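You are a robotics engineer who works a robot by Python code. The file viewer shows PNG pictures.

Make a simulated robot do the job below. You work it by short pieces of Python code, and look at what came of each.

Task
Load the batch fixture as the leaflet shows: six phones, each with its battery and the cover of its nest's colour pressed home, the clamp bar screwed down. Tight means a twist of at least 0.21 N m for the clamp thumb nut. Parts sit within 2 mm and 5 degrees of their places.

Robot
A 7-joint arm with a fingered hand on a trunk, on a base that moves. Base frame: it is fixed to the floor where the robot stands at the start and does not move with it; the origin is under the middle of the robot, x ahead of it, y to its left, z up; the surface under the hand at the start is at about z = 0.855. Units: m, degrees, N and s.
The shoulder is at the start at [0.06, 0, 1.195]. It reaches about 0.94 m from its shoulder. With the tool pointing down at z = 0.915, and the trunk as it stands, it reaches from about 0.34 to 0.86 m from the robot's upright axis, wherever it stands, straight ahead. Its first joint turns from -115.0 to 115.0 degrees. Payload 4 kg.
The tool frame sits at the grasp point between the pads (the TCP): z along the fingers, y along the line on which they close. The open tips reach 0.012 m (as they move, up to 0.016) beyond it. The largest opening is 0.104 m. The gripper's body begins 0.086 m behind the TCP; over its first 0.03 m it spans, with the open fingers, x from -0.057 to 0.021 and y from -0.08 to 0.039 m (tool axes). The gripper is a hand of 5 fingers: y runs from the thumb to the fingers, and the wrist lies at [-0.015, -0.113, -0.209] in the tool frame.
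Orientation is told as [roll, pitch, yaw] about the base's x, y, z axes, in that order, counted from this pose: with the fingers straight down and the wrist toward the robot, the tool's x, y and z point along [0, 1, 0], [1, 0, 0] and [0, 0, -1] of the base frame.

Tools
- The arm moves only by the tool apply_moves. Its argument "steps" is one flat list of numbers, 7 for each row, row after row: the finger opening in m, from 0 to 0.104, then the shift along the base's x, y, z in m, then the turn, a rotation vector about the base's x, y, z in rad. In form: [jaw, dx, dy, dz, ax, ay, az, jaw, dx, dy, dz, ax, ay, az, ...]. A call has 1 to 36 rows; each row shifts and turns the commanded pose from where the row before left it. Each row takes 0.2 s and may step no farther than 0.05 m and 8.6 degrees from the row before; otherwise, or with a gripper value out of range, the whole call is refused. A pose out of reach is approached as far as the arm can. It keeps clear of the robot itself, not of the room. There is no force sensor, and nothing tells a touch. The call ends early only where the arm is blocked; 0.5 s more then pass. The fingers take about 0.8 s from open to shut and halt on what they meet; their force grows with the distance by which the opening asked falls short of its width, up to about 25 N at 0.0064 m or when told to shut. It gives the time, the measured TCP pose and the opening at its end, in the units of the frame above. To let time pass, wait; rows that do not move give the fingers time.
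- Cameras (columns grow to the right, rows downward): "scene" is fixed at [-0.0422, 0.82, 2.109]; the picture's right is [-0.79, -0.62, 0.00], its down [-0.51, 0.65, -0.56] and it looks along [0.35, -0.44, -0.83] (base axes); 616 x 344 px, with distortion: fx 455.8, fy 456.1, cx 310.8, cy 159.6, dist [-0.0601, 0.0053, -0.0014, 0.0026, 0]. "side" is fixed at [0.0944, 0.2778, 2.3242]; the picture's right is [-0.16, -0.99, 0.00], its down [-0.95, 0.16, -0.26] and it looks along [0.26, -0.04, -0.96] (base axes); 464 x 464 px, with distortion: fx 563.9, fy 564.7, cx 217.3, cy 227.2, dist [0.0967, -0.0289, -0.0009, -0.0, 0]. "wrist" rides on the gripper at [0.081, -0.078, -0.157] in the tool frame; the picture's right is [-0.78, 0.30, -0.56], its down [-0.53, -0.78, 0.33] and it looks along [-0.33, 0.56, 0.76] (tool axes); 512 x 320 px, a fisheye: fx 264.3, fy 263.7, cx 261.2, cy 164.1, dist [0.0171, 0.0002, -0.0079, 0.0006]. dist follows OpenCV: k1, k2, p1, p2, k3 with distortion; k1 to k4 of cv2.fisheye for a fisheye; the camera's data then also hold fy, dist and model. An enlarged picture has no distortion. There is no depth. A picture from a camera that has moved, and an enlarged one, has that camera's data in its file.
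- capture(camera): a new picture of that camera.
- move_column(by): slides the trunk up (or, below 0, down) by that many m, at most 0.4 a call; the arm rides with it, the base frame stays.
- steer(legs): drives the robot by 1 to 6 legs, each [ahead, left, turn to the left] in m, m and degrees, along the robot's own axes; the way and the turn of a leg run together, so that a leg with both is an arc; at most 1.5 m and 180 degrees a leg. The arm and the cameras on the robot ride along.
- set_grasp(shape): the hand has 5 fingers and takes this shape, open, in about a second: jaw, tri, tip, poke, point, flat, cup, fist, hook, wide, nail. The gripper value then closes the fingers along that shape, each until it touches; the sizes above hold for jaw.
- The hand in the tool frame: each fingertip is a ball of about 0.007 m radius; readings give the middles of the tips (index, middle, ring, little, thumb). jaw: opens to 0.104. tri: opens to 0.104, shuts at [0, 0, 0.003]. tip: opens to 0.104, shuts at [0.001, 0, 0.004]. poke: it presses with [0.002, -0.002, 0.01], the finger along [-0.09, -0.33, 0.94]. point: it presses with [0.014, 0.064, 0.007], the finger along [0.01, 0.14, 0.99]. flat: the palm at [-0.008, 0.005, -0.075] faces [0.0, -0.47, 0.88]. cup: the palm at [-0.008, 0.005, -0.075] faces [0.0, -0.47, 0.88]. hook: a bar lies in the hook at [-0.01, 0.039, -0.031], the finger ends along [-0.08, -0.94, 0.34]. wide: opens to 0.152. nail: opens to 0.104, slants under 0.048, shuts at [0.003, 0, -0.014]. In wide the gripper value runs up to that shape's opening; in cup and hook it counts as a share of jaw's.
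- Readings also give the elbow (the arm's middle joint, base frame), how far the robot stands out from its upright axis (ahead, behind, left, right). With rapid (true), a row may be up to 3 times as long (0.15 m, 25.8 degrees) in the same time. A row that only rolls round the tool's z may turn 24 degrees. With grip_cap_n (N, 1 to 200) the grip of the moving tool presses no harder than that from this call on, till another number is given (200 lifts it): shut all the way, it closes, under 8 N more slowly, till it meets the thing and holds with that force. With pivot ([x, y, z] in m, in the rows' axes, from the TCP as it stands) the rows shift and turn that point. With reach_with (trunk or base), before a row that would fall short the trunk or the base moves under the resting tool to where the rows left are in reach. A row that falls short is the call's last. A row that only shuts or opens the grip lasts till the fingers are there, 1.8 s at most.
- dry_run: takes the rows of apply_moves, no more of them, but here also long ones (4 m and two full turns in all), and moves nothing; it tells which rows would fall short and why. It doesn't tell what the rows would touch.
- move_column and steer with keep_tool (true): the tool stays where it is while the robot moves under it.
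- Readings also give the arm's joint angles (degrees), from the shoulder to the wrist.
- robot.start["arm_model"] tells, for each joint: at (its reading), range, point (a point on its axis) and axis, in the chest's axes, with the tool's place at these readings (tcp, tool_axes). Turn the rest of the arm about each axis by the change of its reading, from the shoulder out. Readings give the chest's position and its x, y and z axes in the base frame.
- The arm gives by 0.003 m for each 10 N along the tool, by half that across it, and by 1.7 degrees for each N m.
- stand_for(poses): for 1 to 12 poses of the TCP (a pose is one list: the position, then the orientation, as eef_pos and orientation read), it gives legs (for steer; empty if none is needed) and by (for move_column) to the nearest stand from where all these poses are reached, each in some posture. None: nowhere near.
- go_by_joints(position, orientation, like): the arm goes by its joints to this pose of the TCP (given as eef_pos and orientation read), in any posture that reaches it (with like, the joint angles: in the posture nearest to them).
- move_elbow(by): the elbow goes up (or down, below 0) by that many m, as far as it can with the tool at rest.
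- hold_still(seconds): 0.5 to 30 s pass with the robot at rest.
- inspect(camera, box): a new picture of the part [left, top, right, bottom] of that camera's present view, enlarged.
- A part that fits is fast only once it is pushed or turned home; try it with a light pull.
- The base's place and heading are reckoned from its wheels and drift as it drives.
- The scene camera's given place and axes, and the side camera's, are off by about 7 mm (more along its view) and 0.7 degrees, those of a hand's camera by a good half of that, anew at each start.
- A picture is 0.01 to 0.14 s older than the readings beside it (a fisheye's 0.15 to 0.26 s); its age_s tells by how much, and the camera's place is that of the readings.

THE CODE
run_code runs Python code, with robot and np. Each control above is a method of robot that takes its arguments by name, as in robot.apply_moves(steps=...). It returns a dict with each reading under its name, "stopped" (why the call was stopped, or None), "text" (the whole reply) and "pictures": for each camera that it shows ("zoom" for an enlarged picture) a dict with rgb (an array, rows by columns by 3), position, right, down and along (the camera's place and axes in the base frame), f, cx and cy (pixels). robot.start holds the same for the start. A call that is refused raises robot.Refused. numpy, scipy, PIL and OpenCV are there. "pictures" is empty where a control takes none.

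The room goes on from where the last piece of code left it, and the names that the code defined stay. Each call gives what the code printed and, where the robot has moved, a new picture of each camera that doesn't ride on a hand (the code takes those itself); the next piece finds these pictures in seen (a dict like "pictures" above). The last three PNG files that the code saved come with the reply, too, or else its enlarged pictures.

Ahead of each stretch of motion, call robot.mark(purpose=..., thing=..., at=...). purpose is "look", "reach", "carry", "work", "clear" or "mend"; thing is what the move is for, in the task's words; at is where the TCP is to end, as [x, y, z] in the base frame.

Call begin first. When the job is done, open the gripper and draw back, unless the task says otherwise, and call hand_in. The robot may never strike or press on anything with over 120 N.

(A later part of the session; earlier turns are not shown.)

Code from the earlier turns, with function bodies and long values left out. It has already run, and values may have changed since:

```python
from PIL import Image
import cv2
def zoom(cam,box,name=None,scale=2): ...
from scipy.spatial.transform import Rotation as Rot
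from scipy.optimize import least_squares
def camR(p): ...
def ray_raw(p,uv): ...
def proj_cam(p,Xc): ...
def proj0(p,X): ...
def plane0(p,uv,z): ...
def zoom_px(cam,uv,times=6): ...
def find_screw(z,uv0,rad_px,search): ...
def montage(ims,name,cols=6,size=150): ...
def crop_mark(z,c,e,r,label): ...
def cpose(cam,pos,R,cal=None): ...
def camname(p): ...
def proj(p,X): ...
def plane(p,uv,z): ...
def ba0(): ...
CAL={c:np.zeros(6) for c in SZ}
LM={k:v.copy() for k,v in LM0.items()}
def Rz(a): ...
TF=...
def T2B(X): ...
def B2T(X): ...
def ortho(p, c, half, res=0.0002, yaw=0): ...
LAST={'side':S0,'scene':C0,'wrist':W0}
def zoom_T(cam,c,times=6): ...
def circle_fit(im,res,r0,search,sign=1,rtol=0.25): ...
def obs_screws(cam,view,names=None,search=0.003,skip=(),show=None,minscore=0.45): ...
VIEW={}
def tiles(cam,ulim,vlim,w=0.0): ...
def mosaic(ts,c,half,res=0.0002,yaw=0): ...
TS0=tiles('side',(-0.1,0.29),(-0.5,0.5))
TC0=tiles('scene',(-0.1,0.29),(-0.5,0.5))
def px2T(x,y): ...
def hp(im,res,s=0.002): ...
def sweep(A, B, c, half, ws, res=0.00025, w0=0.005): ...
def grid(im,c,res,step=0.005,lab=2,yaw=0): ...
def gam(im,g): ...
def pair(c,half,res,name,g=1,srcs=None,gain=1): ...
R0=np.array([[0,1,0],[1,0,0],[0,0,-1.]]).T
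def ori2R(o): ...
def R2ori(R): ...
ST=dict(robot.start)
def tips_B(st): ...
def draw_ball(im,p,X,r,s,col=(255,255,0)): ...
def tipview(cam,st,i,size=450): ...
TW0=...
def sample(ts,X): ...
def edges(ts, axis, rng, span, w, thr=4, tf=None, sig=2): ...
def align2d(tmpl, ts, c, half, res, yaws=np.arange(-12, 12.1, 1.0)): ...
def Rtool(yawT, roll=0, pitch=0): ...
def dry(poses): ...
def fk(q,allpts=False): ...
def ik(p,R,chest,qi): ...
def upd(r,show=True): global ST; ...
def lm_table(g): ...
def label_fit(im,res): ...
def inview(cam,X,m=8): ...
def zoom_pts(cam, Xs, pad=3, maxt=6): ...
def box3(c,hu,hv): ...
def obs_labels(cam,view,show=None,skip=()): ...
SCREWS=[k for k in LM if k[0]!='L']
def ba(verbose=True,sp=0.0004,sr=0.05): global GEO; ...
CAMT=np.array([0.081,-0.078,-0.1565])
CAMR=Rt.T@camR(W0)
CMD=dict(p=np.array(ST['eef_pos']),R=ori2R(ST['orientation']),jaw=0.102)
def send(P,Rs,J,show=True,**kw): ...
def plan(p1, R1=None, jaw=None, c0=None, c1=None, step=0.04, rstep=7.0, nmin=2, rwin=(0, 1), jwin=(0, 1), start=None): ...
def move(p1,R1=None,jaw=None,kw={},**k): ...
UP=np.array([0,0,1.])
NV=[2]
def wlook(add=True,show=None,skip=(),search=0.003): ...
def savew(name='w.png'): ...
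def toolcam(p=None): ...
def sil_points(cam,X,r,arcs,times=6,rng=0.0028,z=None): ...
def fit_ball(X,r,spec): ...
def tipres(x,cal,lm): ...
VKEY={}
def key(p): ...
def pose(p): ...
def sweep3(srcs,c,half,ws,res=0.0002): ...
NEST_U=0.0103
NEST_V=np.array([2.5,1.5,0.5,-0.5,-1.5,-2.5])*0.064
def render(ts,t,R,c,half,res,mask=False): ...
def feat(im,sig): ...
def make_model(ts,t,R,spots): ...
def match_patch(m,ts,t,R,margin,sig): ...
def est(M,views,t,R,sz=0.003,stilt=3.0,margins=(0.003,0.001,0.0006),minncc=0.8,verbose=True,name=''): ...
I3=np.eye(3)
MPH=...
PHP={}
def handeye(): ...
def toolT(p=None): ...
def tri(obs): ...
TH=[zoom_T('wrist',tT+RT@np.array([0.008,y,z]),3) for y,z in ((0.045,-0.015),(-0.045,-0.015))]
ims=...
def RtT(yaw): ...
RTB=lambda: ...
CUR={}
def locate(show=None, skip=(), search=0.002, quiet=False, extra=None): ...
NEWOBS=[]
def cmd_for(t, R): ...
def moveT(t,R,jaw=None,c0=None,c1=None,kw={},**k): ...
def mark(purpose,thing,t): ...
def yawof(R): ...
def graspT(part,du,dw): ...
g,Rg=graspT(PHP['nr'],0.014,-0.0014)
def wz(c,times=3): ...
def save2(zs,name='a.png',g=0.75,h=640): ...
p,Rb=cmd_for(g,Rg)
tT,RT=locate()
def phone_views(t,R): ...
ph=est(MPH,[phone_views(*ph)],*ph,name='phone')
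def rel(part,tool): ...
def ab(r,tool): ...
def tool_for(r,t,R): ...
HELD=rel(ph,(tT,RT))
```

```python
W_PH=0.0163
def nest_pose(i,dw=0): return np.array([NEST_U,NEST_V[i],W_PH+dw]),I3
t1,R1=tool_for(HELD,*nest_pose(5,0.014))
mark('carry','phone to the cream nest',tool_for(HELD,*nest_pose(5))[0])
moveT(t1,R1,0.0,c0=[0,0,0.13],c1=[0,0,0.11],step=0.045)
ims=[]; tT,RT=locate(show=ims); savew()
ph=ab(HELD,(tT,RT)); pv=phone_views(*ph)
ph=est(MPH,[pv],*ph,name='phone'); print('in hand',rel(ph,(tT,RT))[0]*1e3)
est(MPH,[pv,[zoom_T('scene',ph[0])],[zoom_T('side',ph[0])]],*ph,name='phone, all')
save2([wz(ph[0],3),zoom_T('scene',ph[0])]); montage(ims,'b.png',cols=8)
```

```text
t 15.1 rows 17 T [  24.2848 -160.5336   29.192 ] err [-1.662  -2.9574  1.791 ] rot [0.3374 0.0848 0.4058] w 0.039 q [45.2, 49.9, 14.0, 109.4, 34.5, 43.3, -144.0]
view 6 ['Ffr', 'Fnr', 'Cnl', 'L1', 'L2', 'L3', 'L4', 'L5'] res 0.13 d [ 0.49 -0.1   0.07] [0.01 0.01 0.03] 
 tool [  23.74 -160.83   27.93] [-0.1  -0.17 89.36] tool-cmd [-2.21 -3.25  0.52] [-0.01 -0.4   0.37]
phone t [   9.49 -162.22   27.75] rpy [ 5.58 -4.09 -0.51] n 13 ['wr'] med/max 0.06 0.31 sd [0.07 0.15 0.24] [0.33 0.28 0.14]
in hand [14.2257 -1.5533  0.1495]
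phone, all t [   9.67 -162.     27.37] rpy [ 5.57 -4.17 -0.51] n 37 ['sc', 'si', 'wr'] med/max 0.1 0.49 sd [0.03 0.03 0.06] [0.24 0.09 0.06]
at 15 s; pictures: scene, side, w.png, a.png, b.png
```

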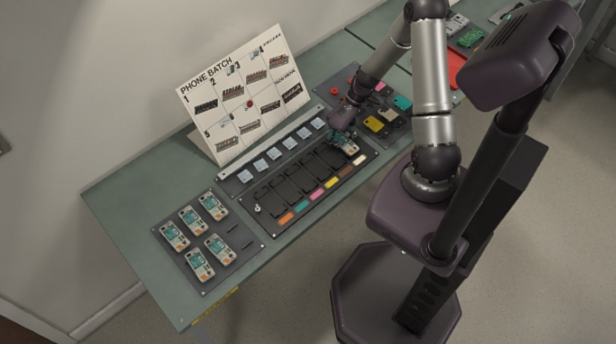

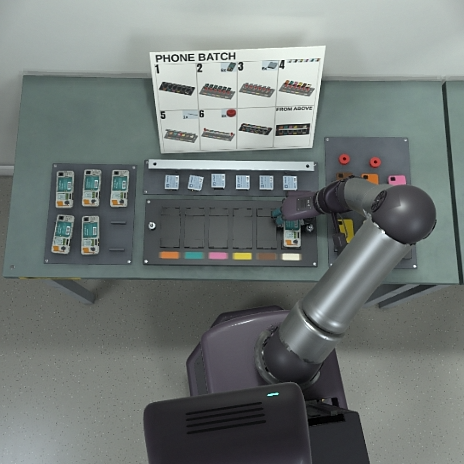

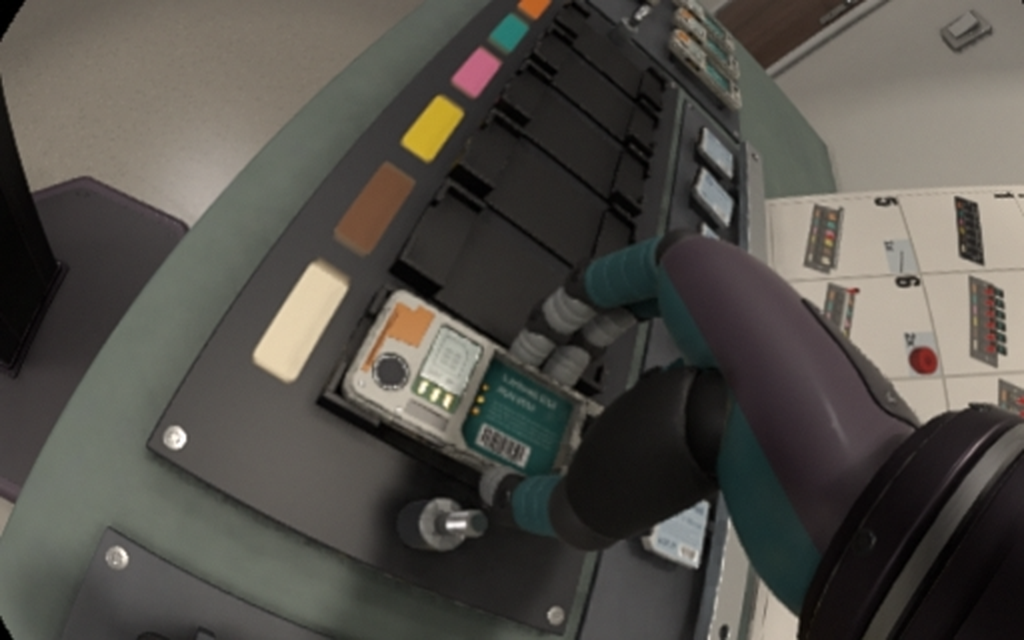

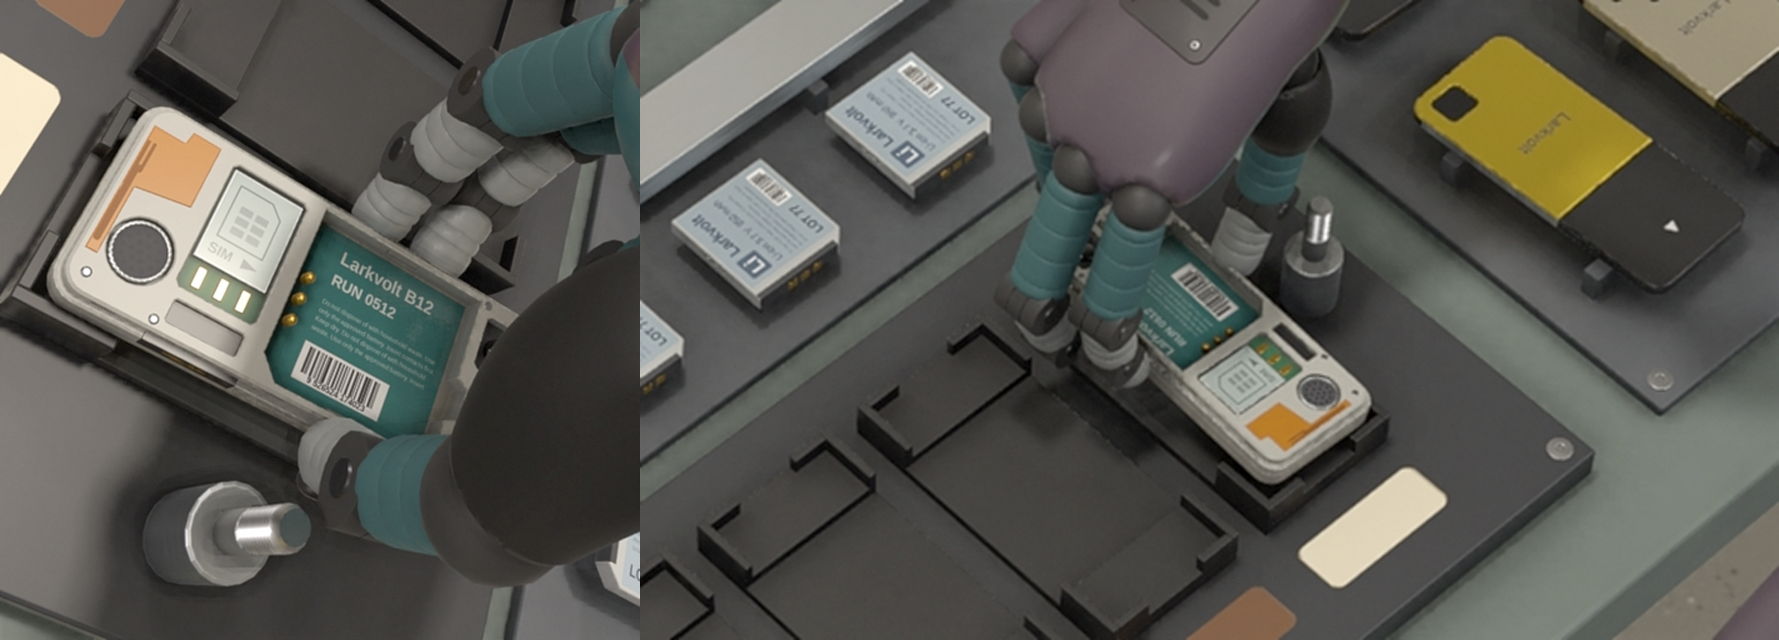

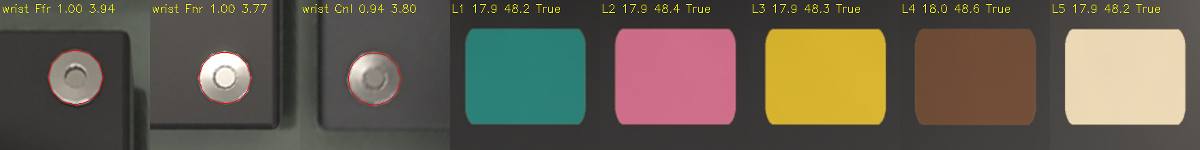

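```python
print(ST['fingertips'],ST['gripper_width'])
tT,RT=locate()
pv=phone_views(*ph); fv=[[zoom_T('scene',ph[0])],[zoom_T('side',ph[0])]]
ph=est(MPH,[pv]+fv,*ph,name='phone')
for i in (0,1,4):
    X=tT+RT@np.array(ST['fingertips'][i]); print(i,'tip in phone frame',(X-ph[0])@ph[1]*1e3)
th=tT+RT@np.array(ST['fingertips'][4]); ix=tT+RT@np.array(ST['fingertips'][0])
save2([wz(th+[-0.005,0.005,0],6),wz(ix,6)],h=800)
z=zoom_T('side',ph[0]); save2([z],'b.png',h=928)
```

```text
[[0.0076, 0.0259, 0.0047], [-0.0084, 0.0268, 0.0026], [-0.0249, -0.0042, -0.0664], [-0.0365, -0.0043, -0.0711], [0.0004, -0.0281, 0.0034]] 0.039
view 7 ['Ffr', 'Fnr', 'Cnl', 'L1', 'L2', 'L3', 'L4', 'L5'] res 0.13 d [ 0.49 -0.1   0.07] [0.01 0.01 0.03] 
 tool [  23.73 -160.83   27.92] [-0.1  -0.17 89.36] tool-cmd [-2.21 -3.25  0.52] [-0.01 -0.4   0.36]
phone t [   9.65 -161.98   27.37] rpy [ 5.56 -4.09 -0.49] n 37 ['sc', 'si', 'wr'] med/max 0.1 0.49 sd [0.03 0.03 0.06] [0.24 0.09 0.05]
0 tip in phone frame [ 6.2459 26.6343 -7.1534]
1 tip in phone frame [22.3558 27.5776 -6.2588]
4 tip in phone frame [ 13.3675 -27.071   -1.2751]
at 15 s; pictures: a.png, b.png
```

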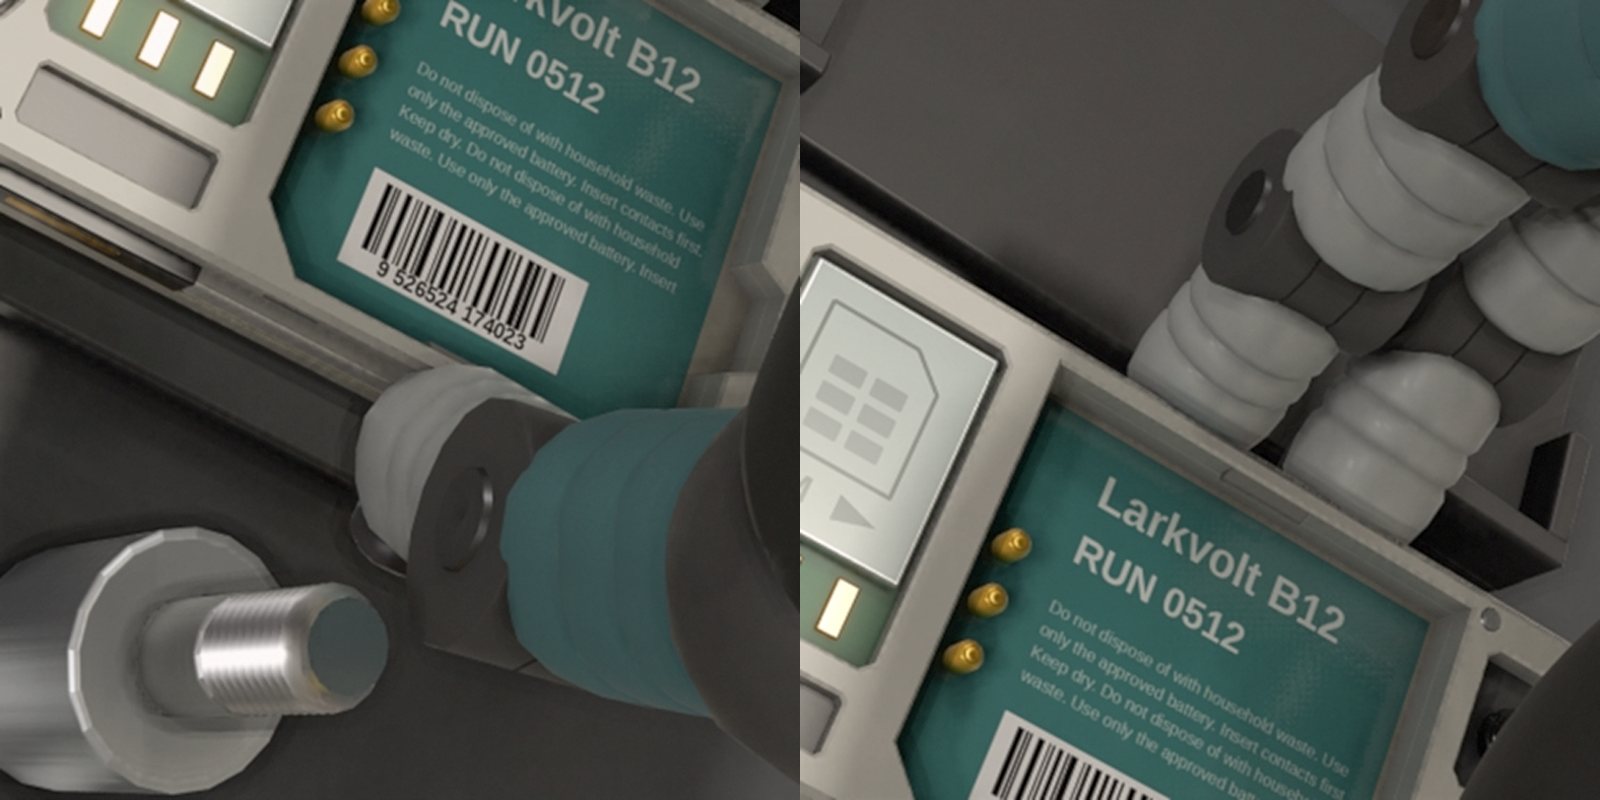

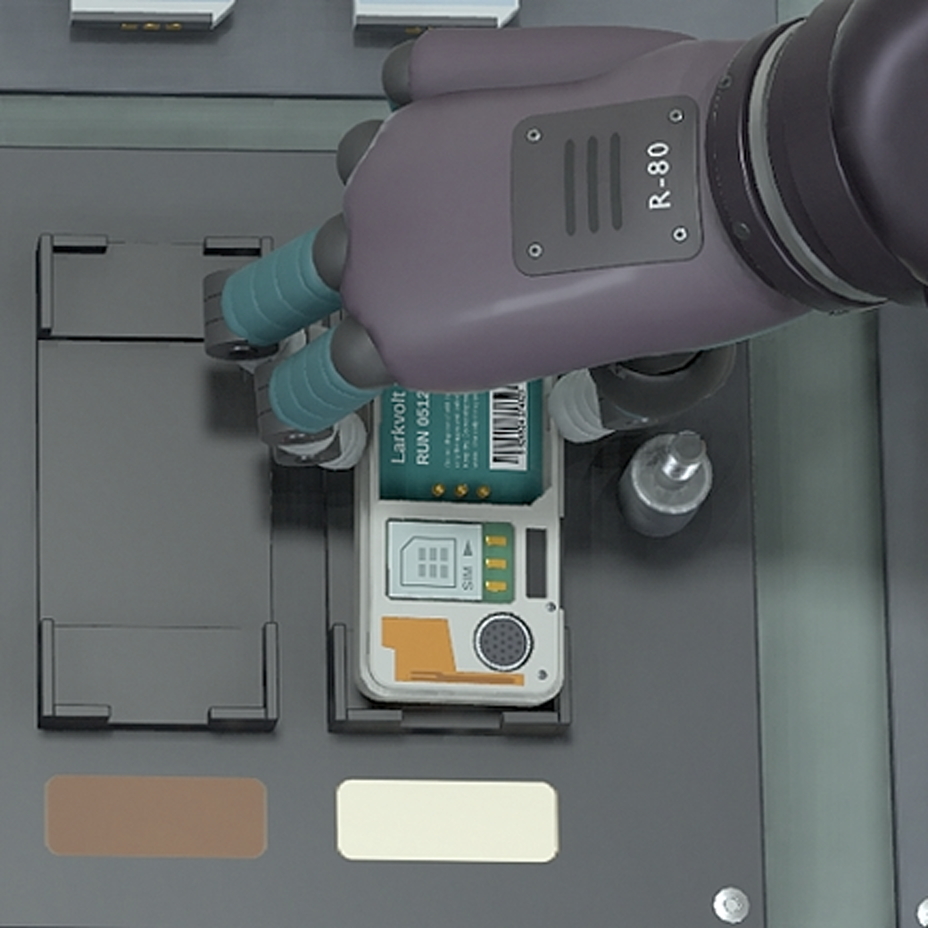

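```python
NEST_U=0.0101
HELD=rel(ph,(tT,RT))
def see_phone(guess,name='phone',fixed=True,margins=(0.003,0.001,0.0006)):
    v=[phone_views(*guess)]
    if fixed: v+=[[zoom_T('scene',guess[0])],[zoom_T('side',guess[0])]]
    return est(MPH,v,*guess,name=name,margins=margins,stilt=6)
t1,R1=tool_for(HELD,*nest_pose(5,0.0082))
moveT(t1,R1,0.0,step=0.004,rstep=3.5,nmin=3)
tT,RT=locate()
ph=see_phone(ab(HELD,(tT,RT))); HELD=rel(ph,(tT,RT))
for i in (0,1,4):
    X=tT+RT@np.array(ST['fingertips'][i]); print(i,'tip in phone frame',(X-ph[0])@ph[1]*1e3)
save2([wz(ph[0],3),zoom_T('scene',ph[0])])
```

```text
t 16.3 rows 3 T [  25.9741 -155.5781   24.692 ] err [-0.4204 -0.0495  1.2872] rot [ 0.0317 -0.0553 -0.0962] w 0.039 q [37.6, 48.9, 10.2, 108.4, 31.4, 41.9, -135.2]
view 8 ['Ffr', 'Fnr', 'Cnl', 'L2', 'L3', 'L4', 'L5'] res 0.08 d [ 0.61 -0.18 -1.24] [-0.05 -0.02  0.06] 
 tool [  26.07 -157.09   23.54] [ 3.9   5.81 89.59] tool-cmd [-0.33 -1.56  0.14] [-0.05 -0.02  0.09]
phone t [  11.98 -158.39   24.42] rpy [-0.29  0.32 -0.12] n 41 ['sc', 'si', 'wr'] med/max 0.14 0.37 sd [0.03 0.03 0.06] [0.24 0.09 0.05]
0 tip in phone frame [ 6.3574 26.7596 -7.4749]
1 tip in phone frame [22.4629 27.6682 -6.4709]
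4 tip in phone frame [ 14.8687 -27.0805  -0.6217]
at 16 s; pictures: scene, side, a.png
```

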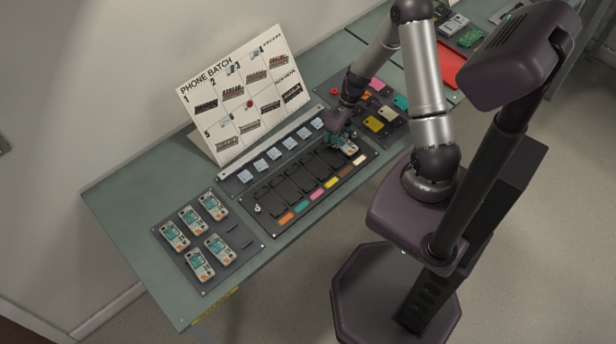

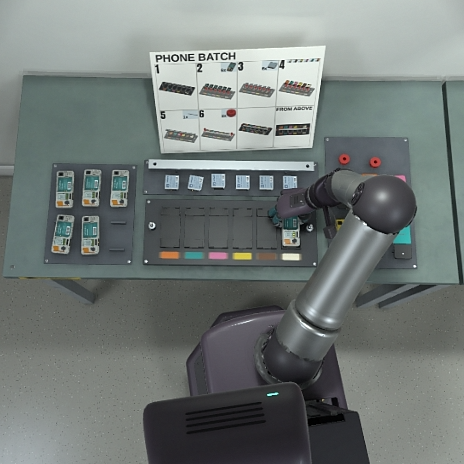

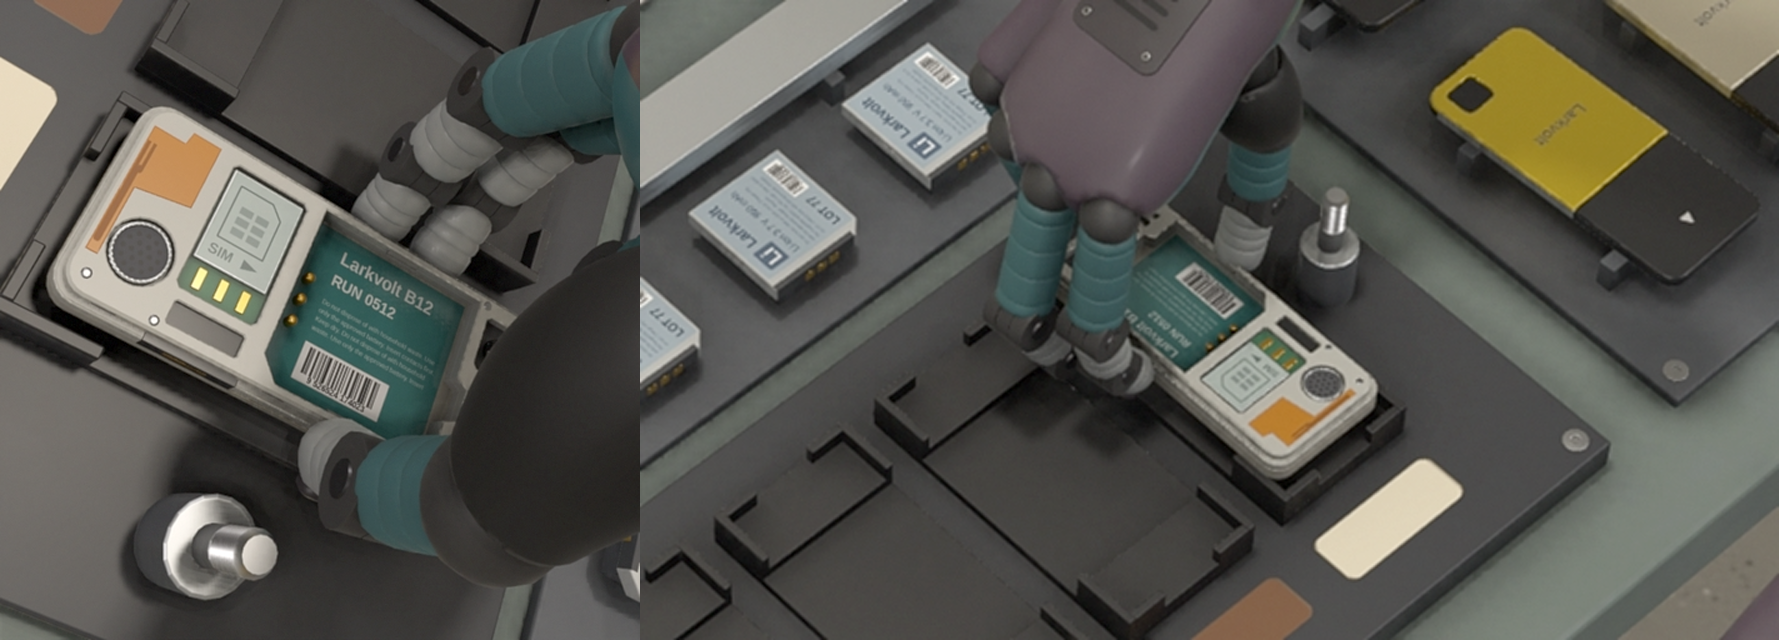

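```python
def tipsin(part,tool): print('tips in part',[np.round((tool[0]+tool[1]@np.array(ST['fingertips'][i])-part[0])@part[1]*1e3,1) for i in (0,1,4)],ST['gripper_width'])
t1,R1=tool_for(HELD,*nest_pose(5,0.007))
moveT(t1,R1,0.0,step=0.004,nmin=2)
tT,RT=locate()
ph=see_phone(ab(HELD,(tT,RT)),margins=(0.001,0.0006)); HELD=rel(ph,(tT,RT)); tipsin(ph,(tT,RT))
```

```text
t 17.1 rows 2 T [  23.0607 -158.7138   23.992 ] err [-1.4559 -1.6125  1.6198] rot [ 0.0381 -0.0384 -0.1814] w 0.0389 q [38.4, 49.0, 10.5, 108.7, 31.6, 41.7, -136.1]
view 9 ['Ffr', 'Fnr', 'Cnl', 'L2', 'L3', 'L4', 'L5'] res 0.14 d [ 1.97  0.82 -0.04] [-0.07 -0.01  0.09] 
 tool [  24.31 -158.     23.4 ] [ 3.64  5.49 89.5 ] tool-cmd [-0.21 -0.9   1.02] [ 0.01 -0.05 -0.08]
phone t [  10.38 -159.32   24.29] rpy [ 0.39  0.24 -0.08] n 16 ['si', 'wr'] med/max 0.05 0.44 sd [0.04 0.06 0.15] [0.28 0.14 0.07]
tips in part [array([ 6.3, 26.7, -7.7]), array([22.4, 27.6, -6.7]), array([ 14.7, -27.1,  -0.5])] 0.0389
at 17 s; pictures: scene, side, 313_zoom.png, 314_zoom.png, 315_zoom.png
```

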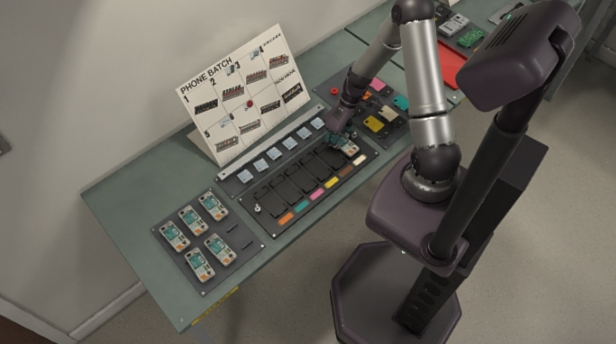

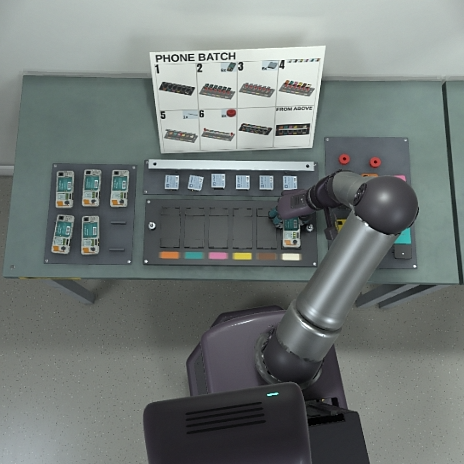

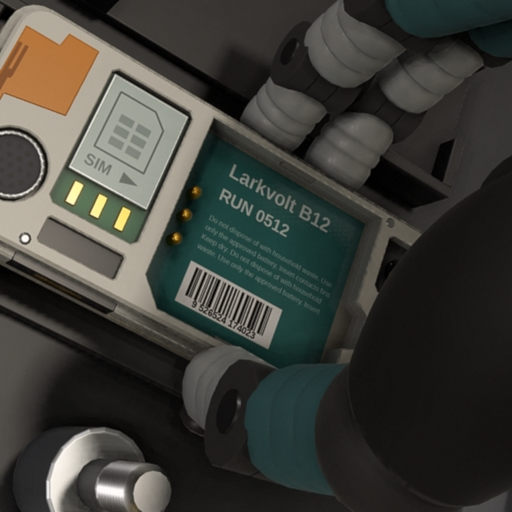

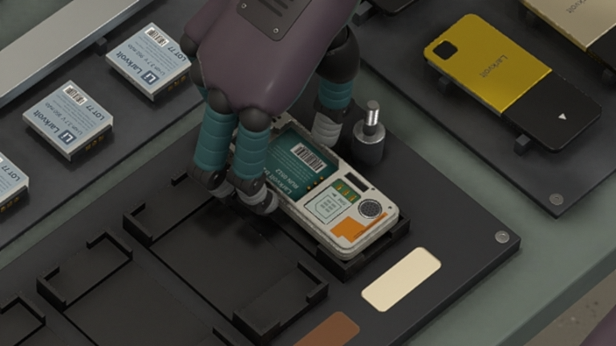

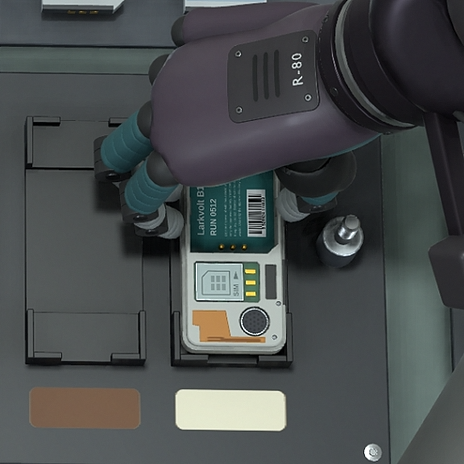

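```python
tT,RT=locate()
ph=see_phone(ab(HELD,(tT,RT))); 
est(MPH,[[zoom_T('scene',ph[0])],[zoom_T('side',ph[0])]],*ph,name='fixed only',stilt=1)
HELD=rel(ph,(tT,RT)); tipsin(ph,(tT,RT))
Image.new('RGB',(8,8)).save('a.png')
```

```text
view 10 ['Ffr', 'Fnr', 'Cnl', 'L2', 'L3', 'L4', 'L5'] res 0.15 d [ 1.97  0.82 -0.04] [-0.08 -0.01  0.09] 
 tool [  24.31 -158.     23.4 ] [ 3.64  5.49 89.5 ] tool-cmd [-0.21 -0.9   1.02] [ 0.01 -0.05 -0.08]
phone t [  10.33 -159.31   24.29] rpy [ 0.21  0.04 -0.15] n 17 ['sc', 'si', 'wr'] med/max 0.05 0.52 sd [0.04 0.05 0.11] [0.28 0.11 0.06]
fixed only t [   9.55 -159.82   23.51] rpy [ 0.02 -0.72 -0.01] n 26 ['sc', 'si'] med/max 0.07 0.27 sd [0.05 0.06 0.13] [0.34 0.14 0.08]
tips in part [array([ 6.2, 26.7, -7.7]), array([22.4, 27.7, -6.7]), array([ 14.7, -27.1,  -0.6])] 0.0389
at 17 s; pictures: a.png
```

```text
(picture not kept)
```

```python
r=upd(robot.hold_still(seconds=0.5))
tT,RT=locate()
ph=ab(HELD,(tT,RT))
est(MPH,[phone_views(*ph)],*ph,name='wrist only')
est(MPH,[[zoom_T('scene',ph[0])],[zoom_T('side',ph[0])]],*ph,name='fixed only',stilt=1)
ph=see_phone(ph); 
HELD=rel(ph,(tT,RT)); tipsin(ph,(tT,RT))
def nopic(): Image.new('RGB',(8,8)).save('a.png')
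nopic()
```

```text
t 17.6 stopped None pos [0.4454, 0.026, 0.8865] ori [3.6, 5.5, 79.7] w 0.0389 q [38.4, 49.0, 10.5, 108.7, 31.6, 41.7, -136.1]
view 11 ['Ffr', 'Fnr', 'Cnl', 'L2', 'L3', 'L4', 'L5'] res 0.08 d [ 0.73 -0.11 -0.37] [-0.01  0.    0.07] 
 tool [  23.15 -158.93   23.  ] [ 3.67  5.42 89.51] tool-cmd [-1.36 -1.83  0.63] [ 0.04 -0.11 -0.08]
wrist only t [   9.18 -160.22   23.39] rpy [-0.25 -0.86 -0.02] n 15 ['wr'] med/max 0.04 0.24 sd [0.05 0.09 0.22] [0.27 0.23 0.1 ]
fixed only t [   9.33 -160.19   23.08] rpy [ 0.02 -0.84  0.09] n 25 ['sc', 'si'] med/max 0.08 0.27 sd [0.06 0.06 0.14] [0.35 0.15 0.09]
phone t [   9.25 -160.16   23.22] rpy [-0.14 -0.83  0.02] n 40 ['sc', 'si', 'wr'] med/max 0.08 0.3 sd [0.02 0.03 0.06] [0.22 0.08 0.05]
tips in part [array([ 6.1, 26.7, -6.9]), array([22.3, 27.6, -6.1]), array([ 14.6, -27.2,  -0.4])] 0.0389
at 18 s; pictures: scene, side, a.png
```

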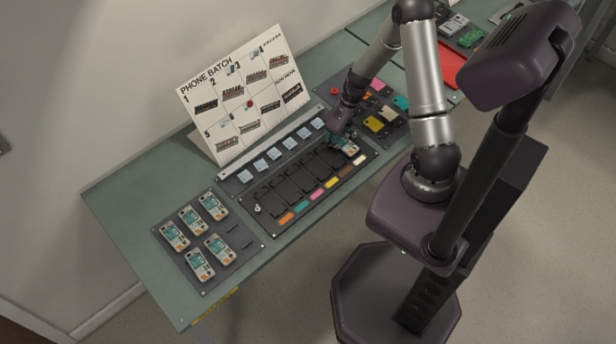

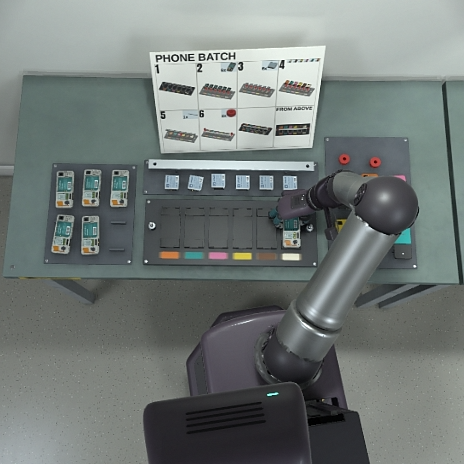

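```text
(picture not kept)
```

```python
def chain(segs,settle=2,**kw):
    # segs: (t,R,jaw,opts) in the table frame, run as one call
    P,Rs,J=[],[],[]; st=(CMD['p'],CMD['R'],CMD['jaw'])
    for t,R,jaw,o in segs:
        o=dict(o); p,Rb=cmd_for(t,R)
        for c in ('c0','c1'):
            if c in o: o[c]=RTB()@np.array(o[c],float)
        a,b,c=plan(p,Rb,jaw,start=st,**o); P+=a;Rs+=b;J+=c; st=(a[-1],b[-1],c[-1])
    P+=[P[-1]]*settle; Rs+=[Rs[-1]]*settle; J+=[J[-1]]*settle
    return send(P,Rs,J,**kw)
ta,Ra=tool_for(HELD,*nest_pose(5,0.0068)); tb_,Rb_=tool_for(HELD,*nest_pose(5,0.0))
chain([(ta,Ra,0.0,dict(nmin=1)),(tb_,Rb_,0.0,dict(nmin=4))])
tT,RT=locate()
ph=see_phone(ab(HELD,(tT,RT))); tipsin(ph,(tT,RT))
save2([wz(ph[0],3),zoom_T('scene',ph[0])])
```

```text
t 19.2 rows 7 T [  25.188  -156.3212   16.992 ] err [-0.1776  0.6224  1.7404] rot [ 0.1047 -0.0684 -0.0413] w 0.0397 q [38.1, 50.4, 10.3, 107.6, 31.2, 42.2, -135.6]
view 12 ['Ffr', 'Fnr', 'Cnl', 'L2', 'L3', 'L4'] res 0.11 d [0.06 0.41 0.65] [0.   0.02 0.04] 
 tool [  23.78 -158.17   17.03] [ 4.34  5.23 89.65] tool-cmd [-1.58 -1.23  1.77] [-0.13 -0.18  0.  ]
phone t [   9.65 -159.64   18.14] rpy [ 0.39  0.28 -0.02] n 41 ['sc', 'si', 'wr'] med/max 0.1 0.35 sd [0.02 0.03 0.05] [0.22 0.08 0.05]
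tips in part [array([ 6.4, 26.9, -7.7]), array([22.6, 27.2, -7.7]), array([ 13.8, -25.6,  -0.9])] 0.0397
at 19 s; pictures: scene, side, a.png
```

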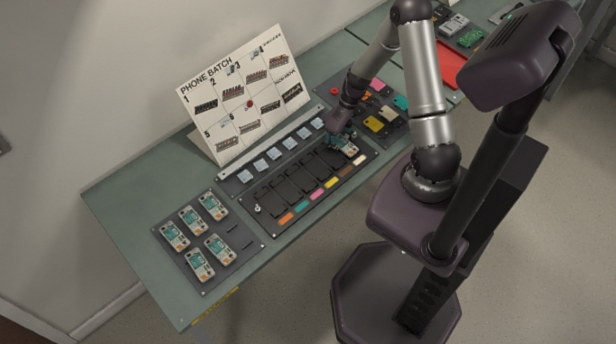

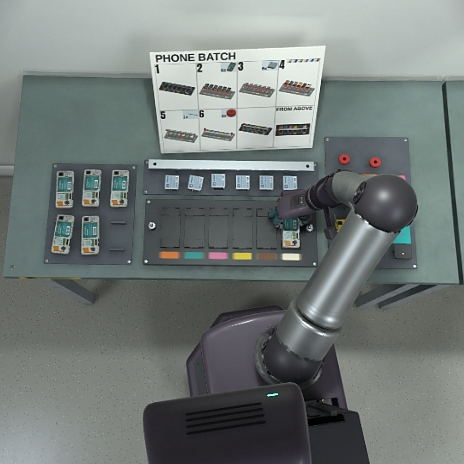

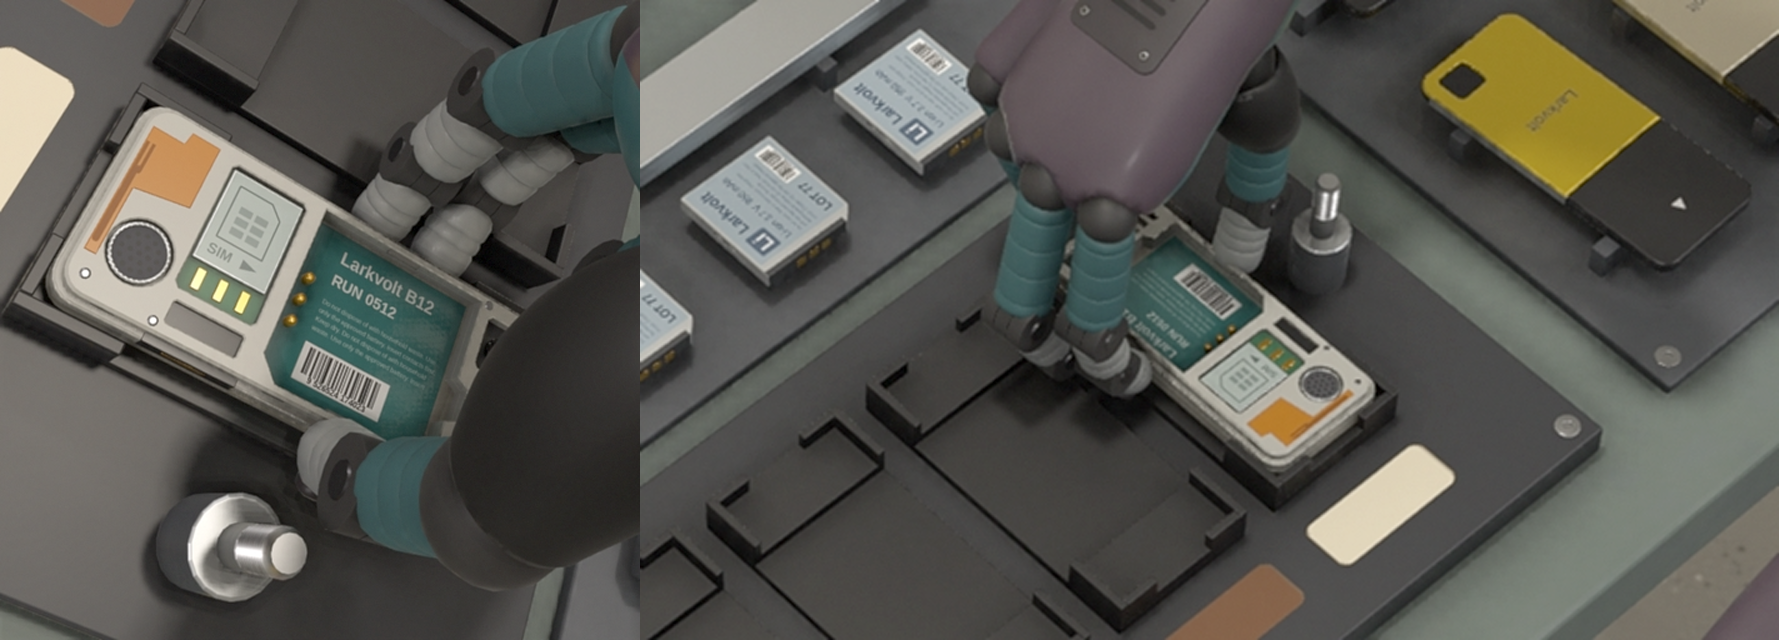

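```python
mark('clear','phone in the cream nest',tT+[0,0,0.05])
p=CMD['p']+UP*0.0012
send([p]*3,[CMD['R']]*3,[0.051]*3)
tT,RT=locate()
ph=see_phone(ph); tipsin(ph,(tT,RT))
save2([wz(ph[0],3),zoom_T('scene',ph[0])])
```

```text
t 20.3 rows 3 T [  24.7053 -158.8385   15.592 ] err [-0.6604 -1.8949 -0.8596] rot [ 0.0047 -0.0678 -0.0413] w 0.0502 q [38.1, 50.5, 10.2, 107.6, 31.1, 42.1, -135.6]
view 13 ['Ffr', 'Fnr', 'Cnl', 'L2', 'L3', 'L4', 'L5'] res 0.06 d [ 0.4  -0.16 -0.76] [-0.05  0.    0.  ] 
 tool [  24.12 -159.     16.26] [ 4.52  5.26 89.67] tool-cmd [-1.25 -2.06 -0.19] [ 0.05 -0.14  0.02]
phone t [   9.89 -160.39   18.09] rpy [ 0.28  0.17 -0.39] n 42 ['sc', 'si', 'wr'] med/max 0.09 0.38 sd [0.02 0.02 0.05] [0.21 0.07 0.05]
tips in part [array([ 6.5, 33. , -8.7]), array([22.6, 32.5, -9.9]), array([ 13.8, -31.5,  -1.6])] 0.0502
at 20 s; pictures: scene, side, a.png
```

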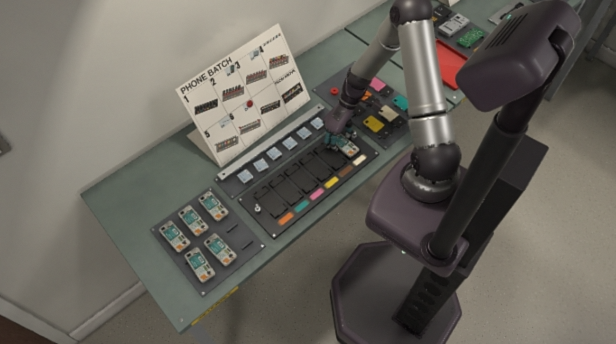

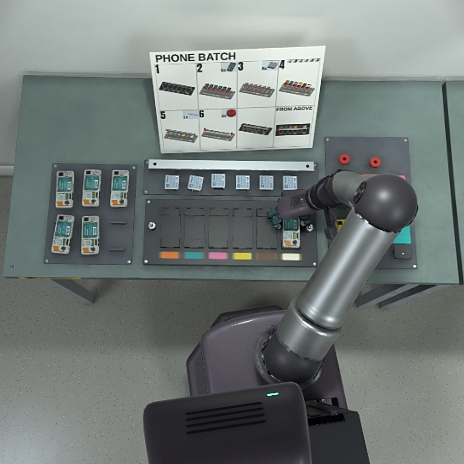

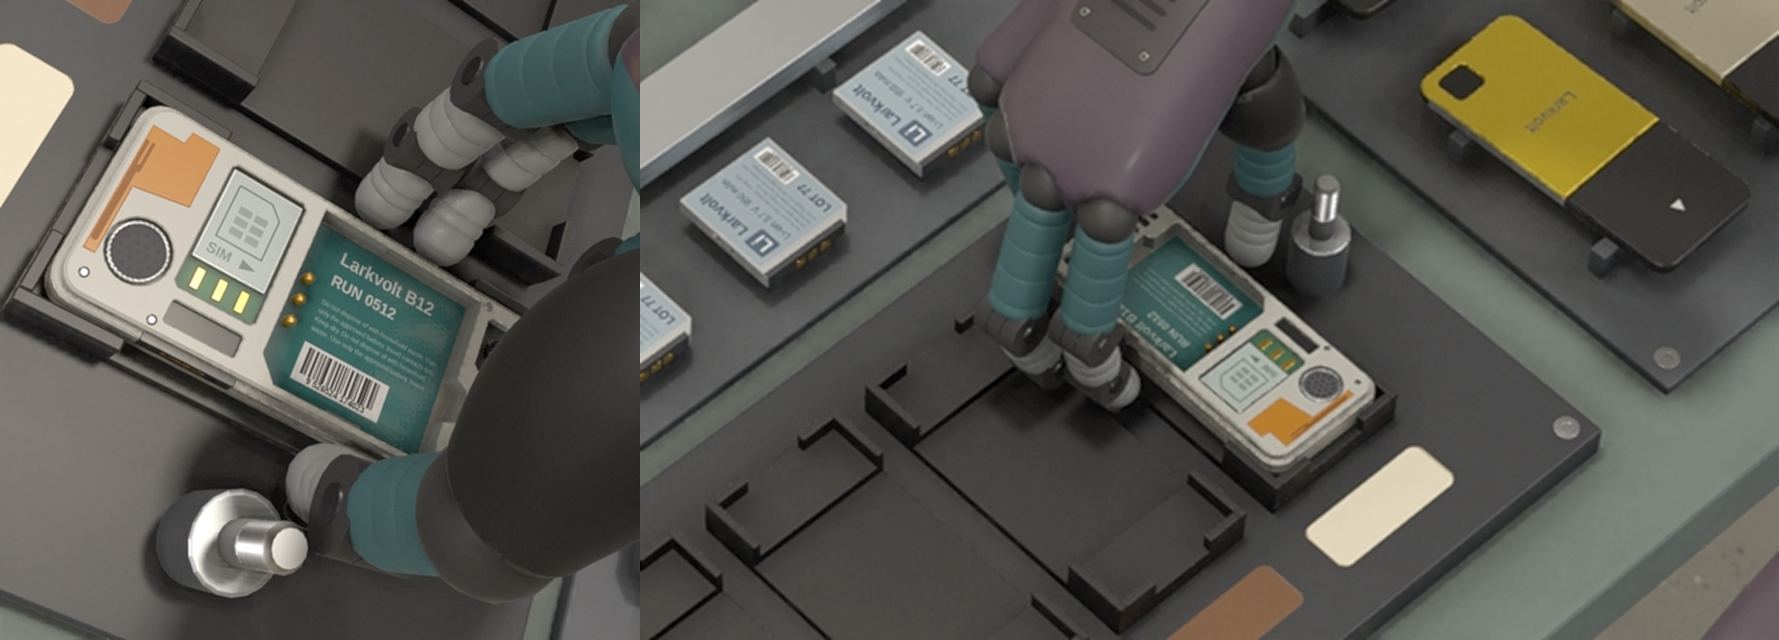

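```python
W_PH=0.0181
PLACED={5:ph}
def plan_arc(p1,R1,jaw,v0=0.02,v1=0.025,h0=0.08,h1=0.08,step=0.047,rstep=7.5,start=None,jwin=(0.15,0.7),rwin=(0.05,0.85),first=0.008,last=0.004,acc=0.014,dec=0.009):
    # straight up, an arc across, straight down; the speed ramps up and down
    p0,Ra,j0=start or (CMD['p'],CMD['R'],CMD['jaw']); p1=np.array(p1,float)
    A=p0+UP*v0; D=p1+UP*v1; t=np.linspace(0,1,400)[:,None]
    C=np.vstack([p0,(1-t)**3*A+3*t*(1-t)**2*(A+UP*h0)+3*t*t*(1-t)*(D+UP*h1)+t**3*D,p1])
    L=np.r_[0,np.cumsum(np.linalg.norm(np.diff(C,axis=0),axis=1))+1e-12*np.arange(1,len(C))]
    rv=Rot.from_matrix(R1@Ra.T).as_rotvec(); ang=np.degrees(np.linalg.norm(rv))
    for n in range(3,35):
        k=np.arange(n); d=np.minimum(step,np.minimum(first+acc*k,last+dec*(n-1-k)))
        if d.sum()<L[-1]: continue
        s=np.r_[0,np.cumsum(d)]/d.sum(); x=np.arange(n+1)/n
        e=lambda w_:(lambda y:0.6*(3*y*y-2*y**3)+0.4*y)(np.clip((x-w_[0])/(w_[1]-w_[0]),0,1))
        sr=e(rwin); sj=e(jwin)
        if np.diff(sr).max()*ang<=rstep: break
    P=np.stack([np.interp(s*L[-1],L,C[:,i]) for i in range(3)],1)
    return list(P[1:]),[Rot.from_rotvec(rv*k).as_matrix()@Ra for k in sr[1:]],list(j0+(jaw-j0)*sj[1:])
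def arcT(t,R,jaw,settle=2,kw={},**o):
    p,Rb=cmd_for(t,R); P,Rs,J=plan_arc(p,Rb,jaw,**o)
    return send(P+[P[-1]]*settle,Rs+[Rs[-1]]*settle,J+[J[-1]]*settle,**kw)
def tilt_of(R): return np.round(Rot.from_matrix(R).as_euler('xyz',degrees=True),2)
# the offset between command and tool, as measured in free air
OFF=np.array([-0.00135,-0.00195,0.0003])
def set_off(): CUR.update(t=B2T(CMD['p'])+OFF,R=RTB().T@CMD['R'],cp=CMD['p'].copy(),cR=CMD['R'].copy())
def reach_phone(n,du=0.0,**o):
    global g,Rg,ph,tT,RT
    g,Rg=graspT(PHP[n],du,-0.0042); set_off()
    mark('reach','phone',g)
    arcT(g,Rg,0.051,**o)
    tT,RT=locate(); ph=see_phone(PHP[n],fixed=False,margins=(0.002,0.0006))
    print('grasp error',np.round((tT-g)*1e3,2)); tipsin(ph,(tT,RT))
reach_phone('nm',v0=0.025,h0=0.07,h1=0.06)
save2([wz(ph[0],3),zoom_T('scene',ph[0])])
```

```text
t 24.5 rows 20 T [-13.3676 371.9347  10.692 ] err [0.8236 0.5904 1.2961] rot [ 0.1163 -0.2941 -0.0691] w 0.0502 q [-23.7, 61.7, 21.8, 86.6, 45.2, 13.5, -95.5]
view 14 ['Pnl', 'Pnr'] res 0.05 d [-1.95 -0.15  0.62] [0.01 0.03 0.04] 
 tool [-15.7  370.63  10.72] [-0.17  0.02 93.22] tool-cmd [-1.51 -0.72  1.32] [-0.17  0.02  0.05]
phone t [-15.61 369.51  13.83] rpy [ 0.08 -0.27  3.07] n 15 ['wr'] med/max 0.02 0.06 sd [0.08 0.12 0.21] [0.17 0.15 0.08]
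grasp error [-0.16  1.23  1.02]
tips in part [array([-7.5, 33.1, -7.6]), array([ 8.9, 32.6, -7.1]), array([ -0.2, -31.7,  -6.1])] 0.0502
at 25 s; pictures: scene, side, a.png
```

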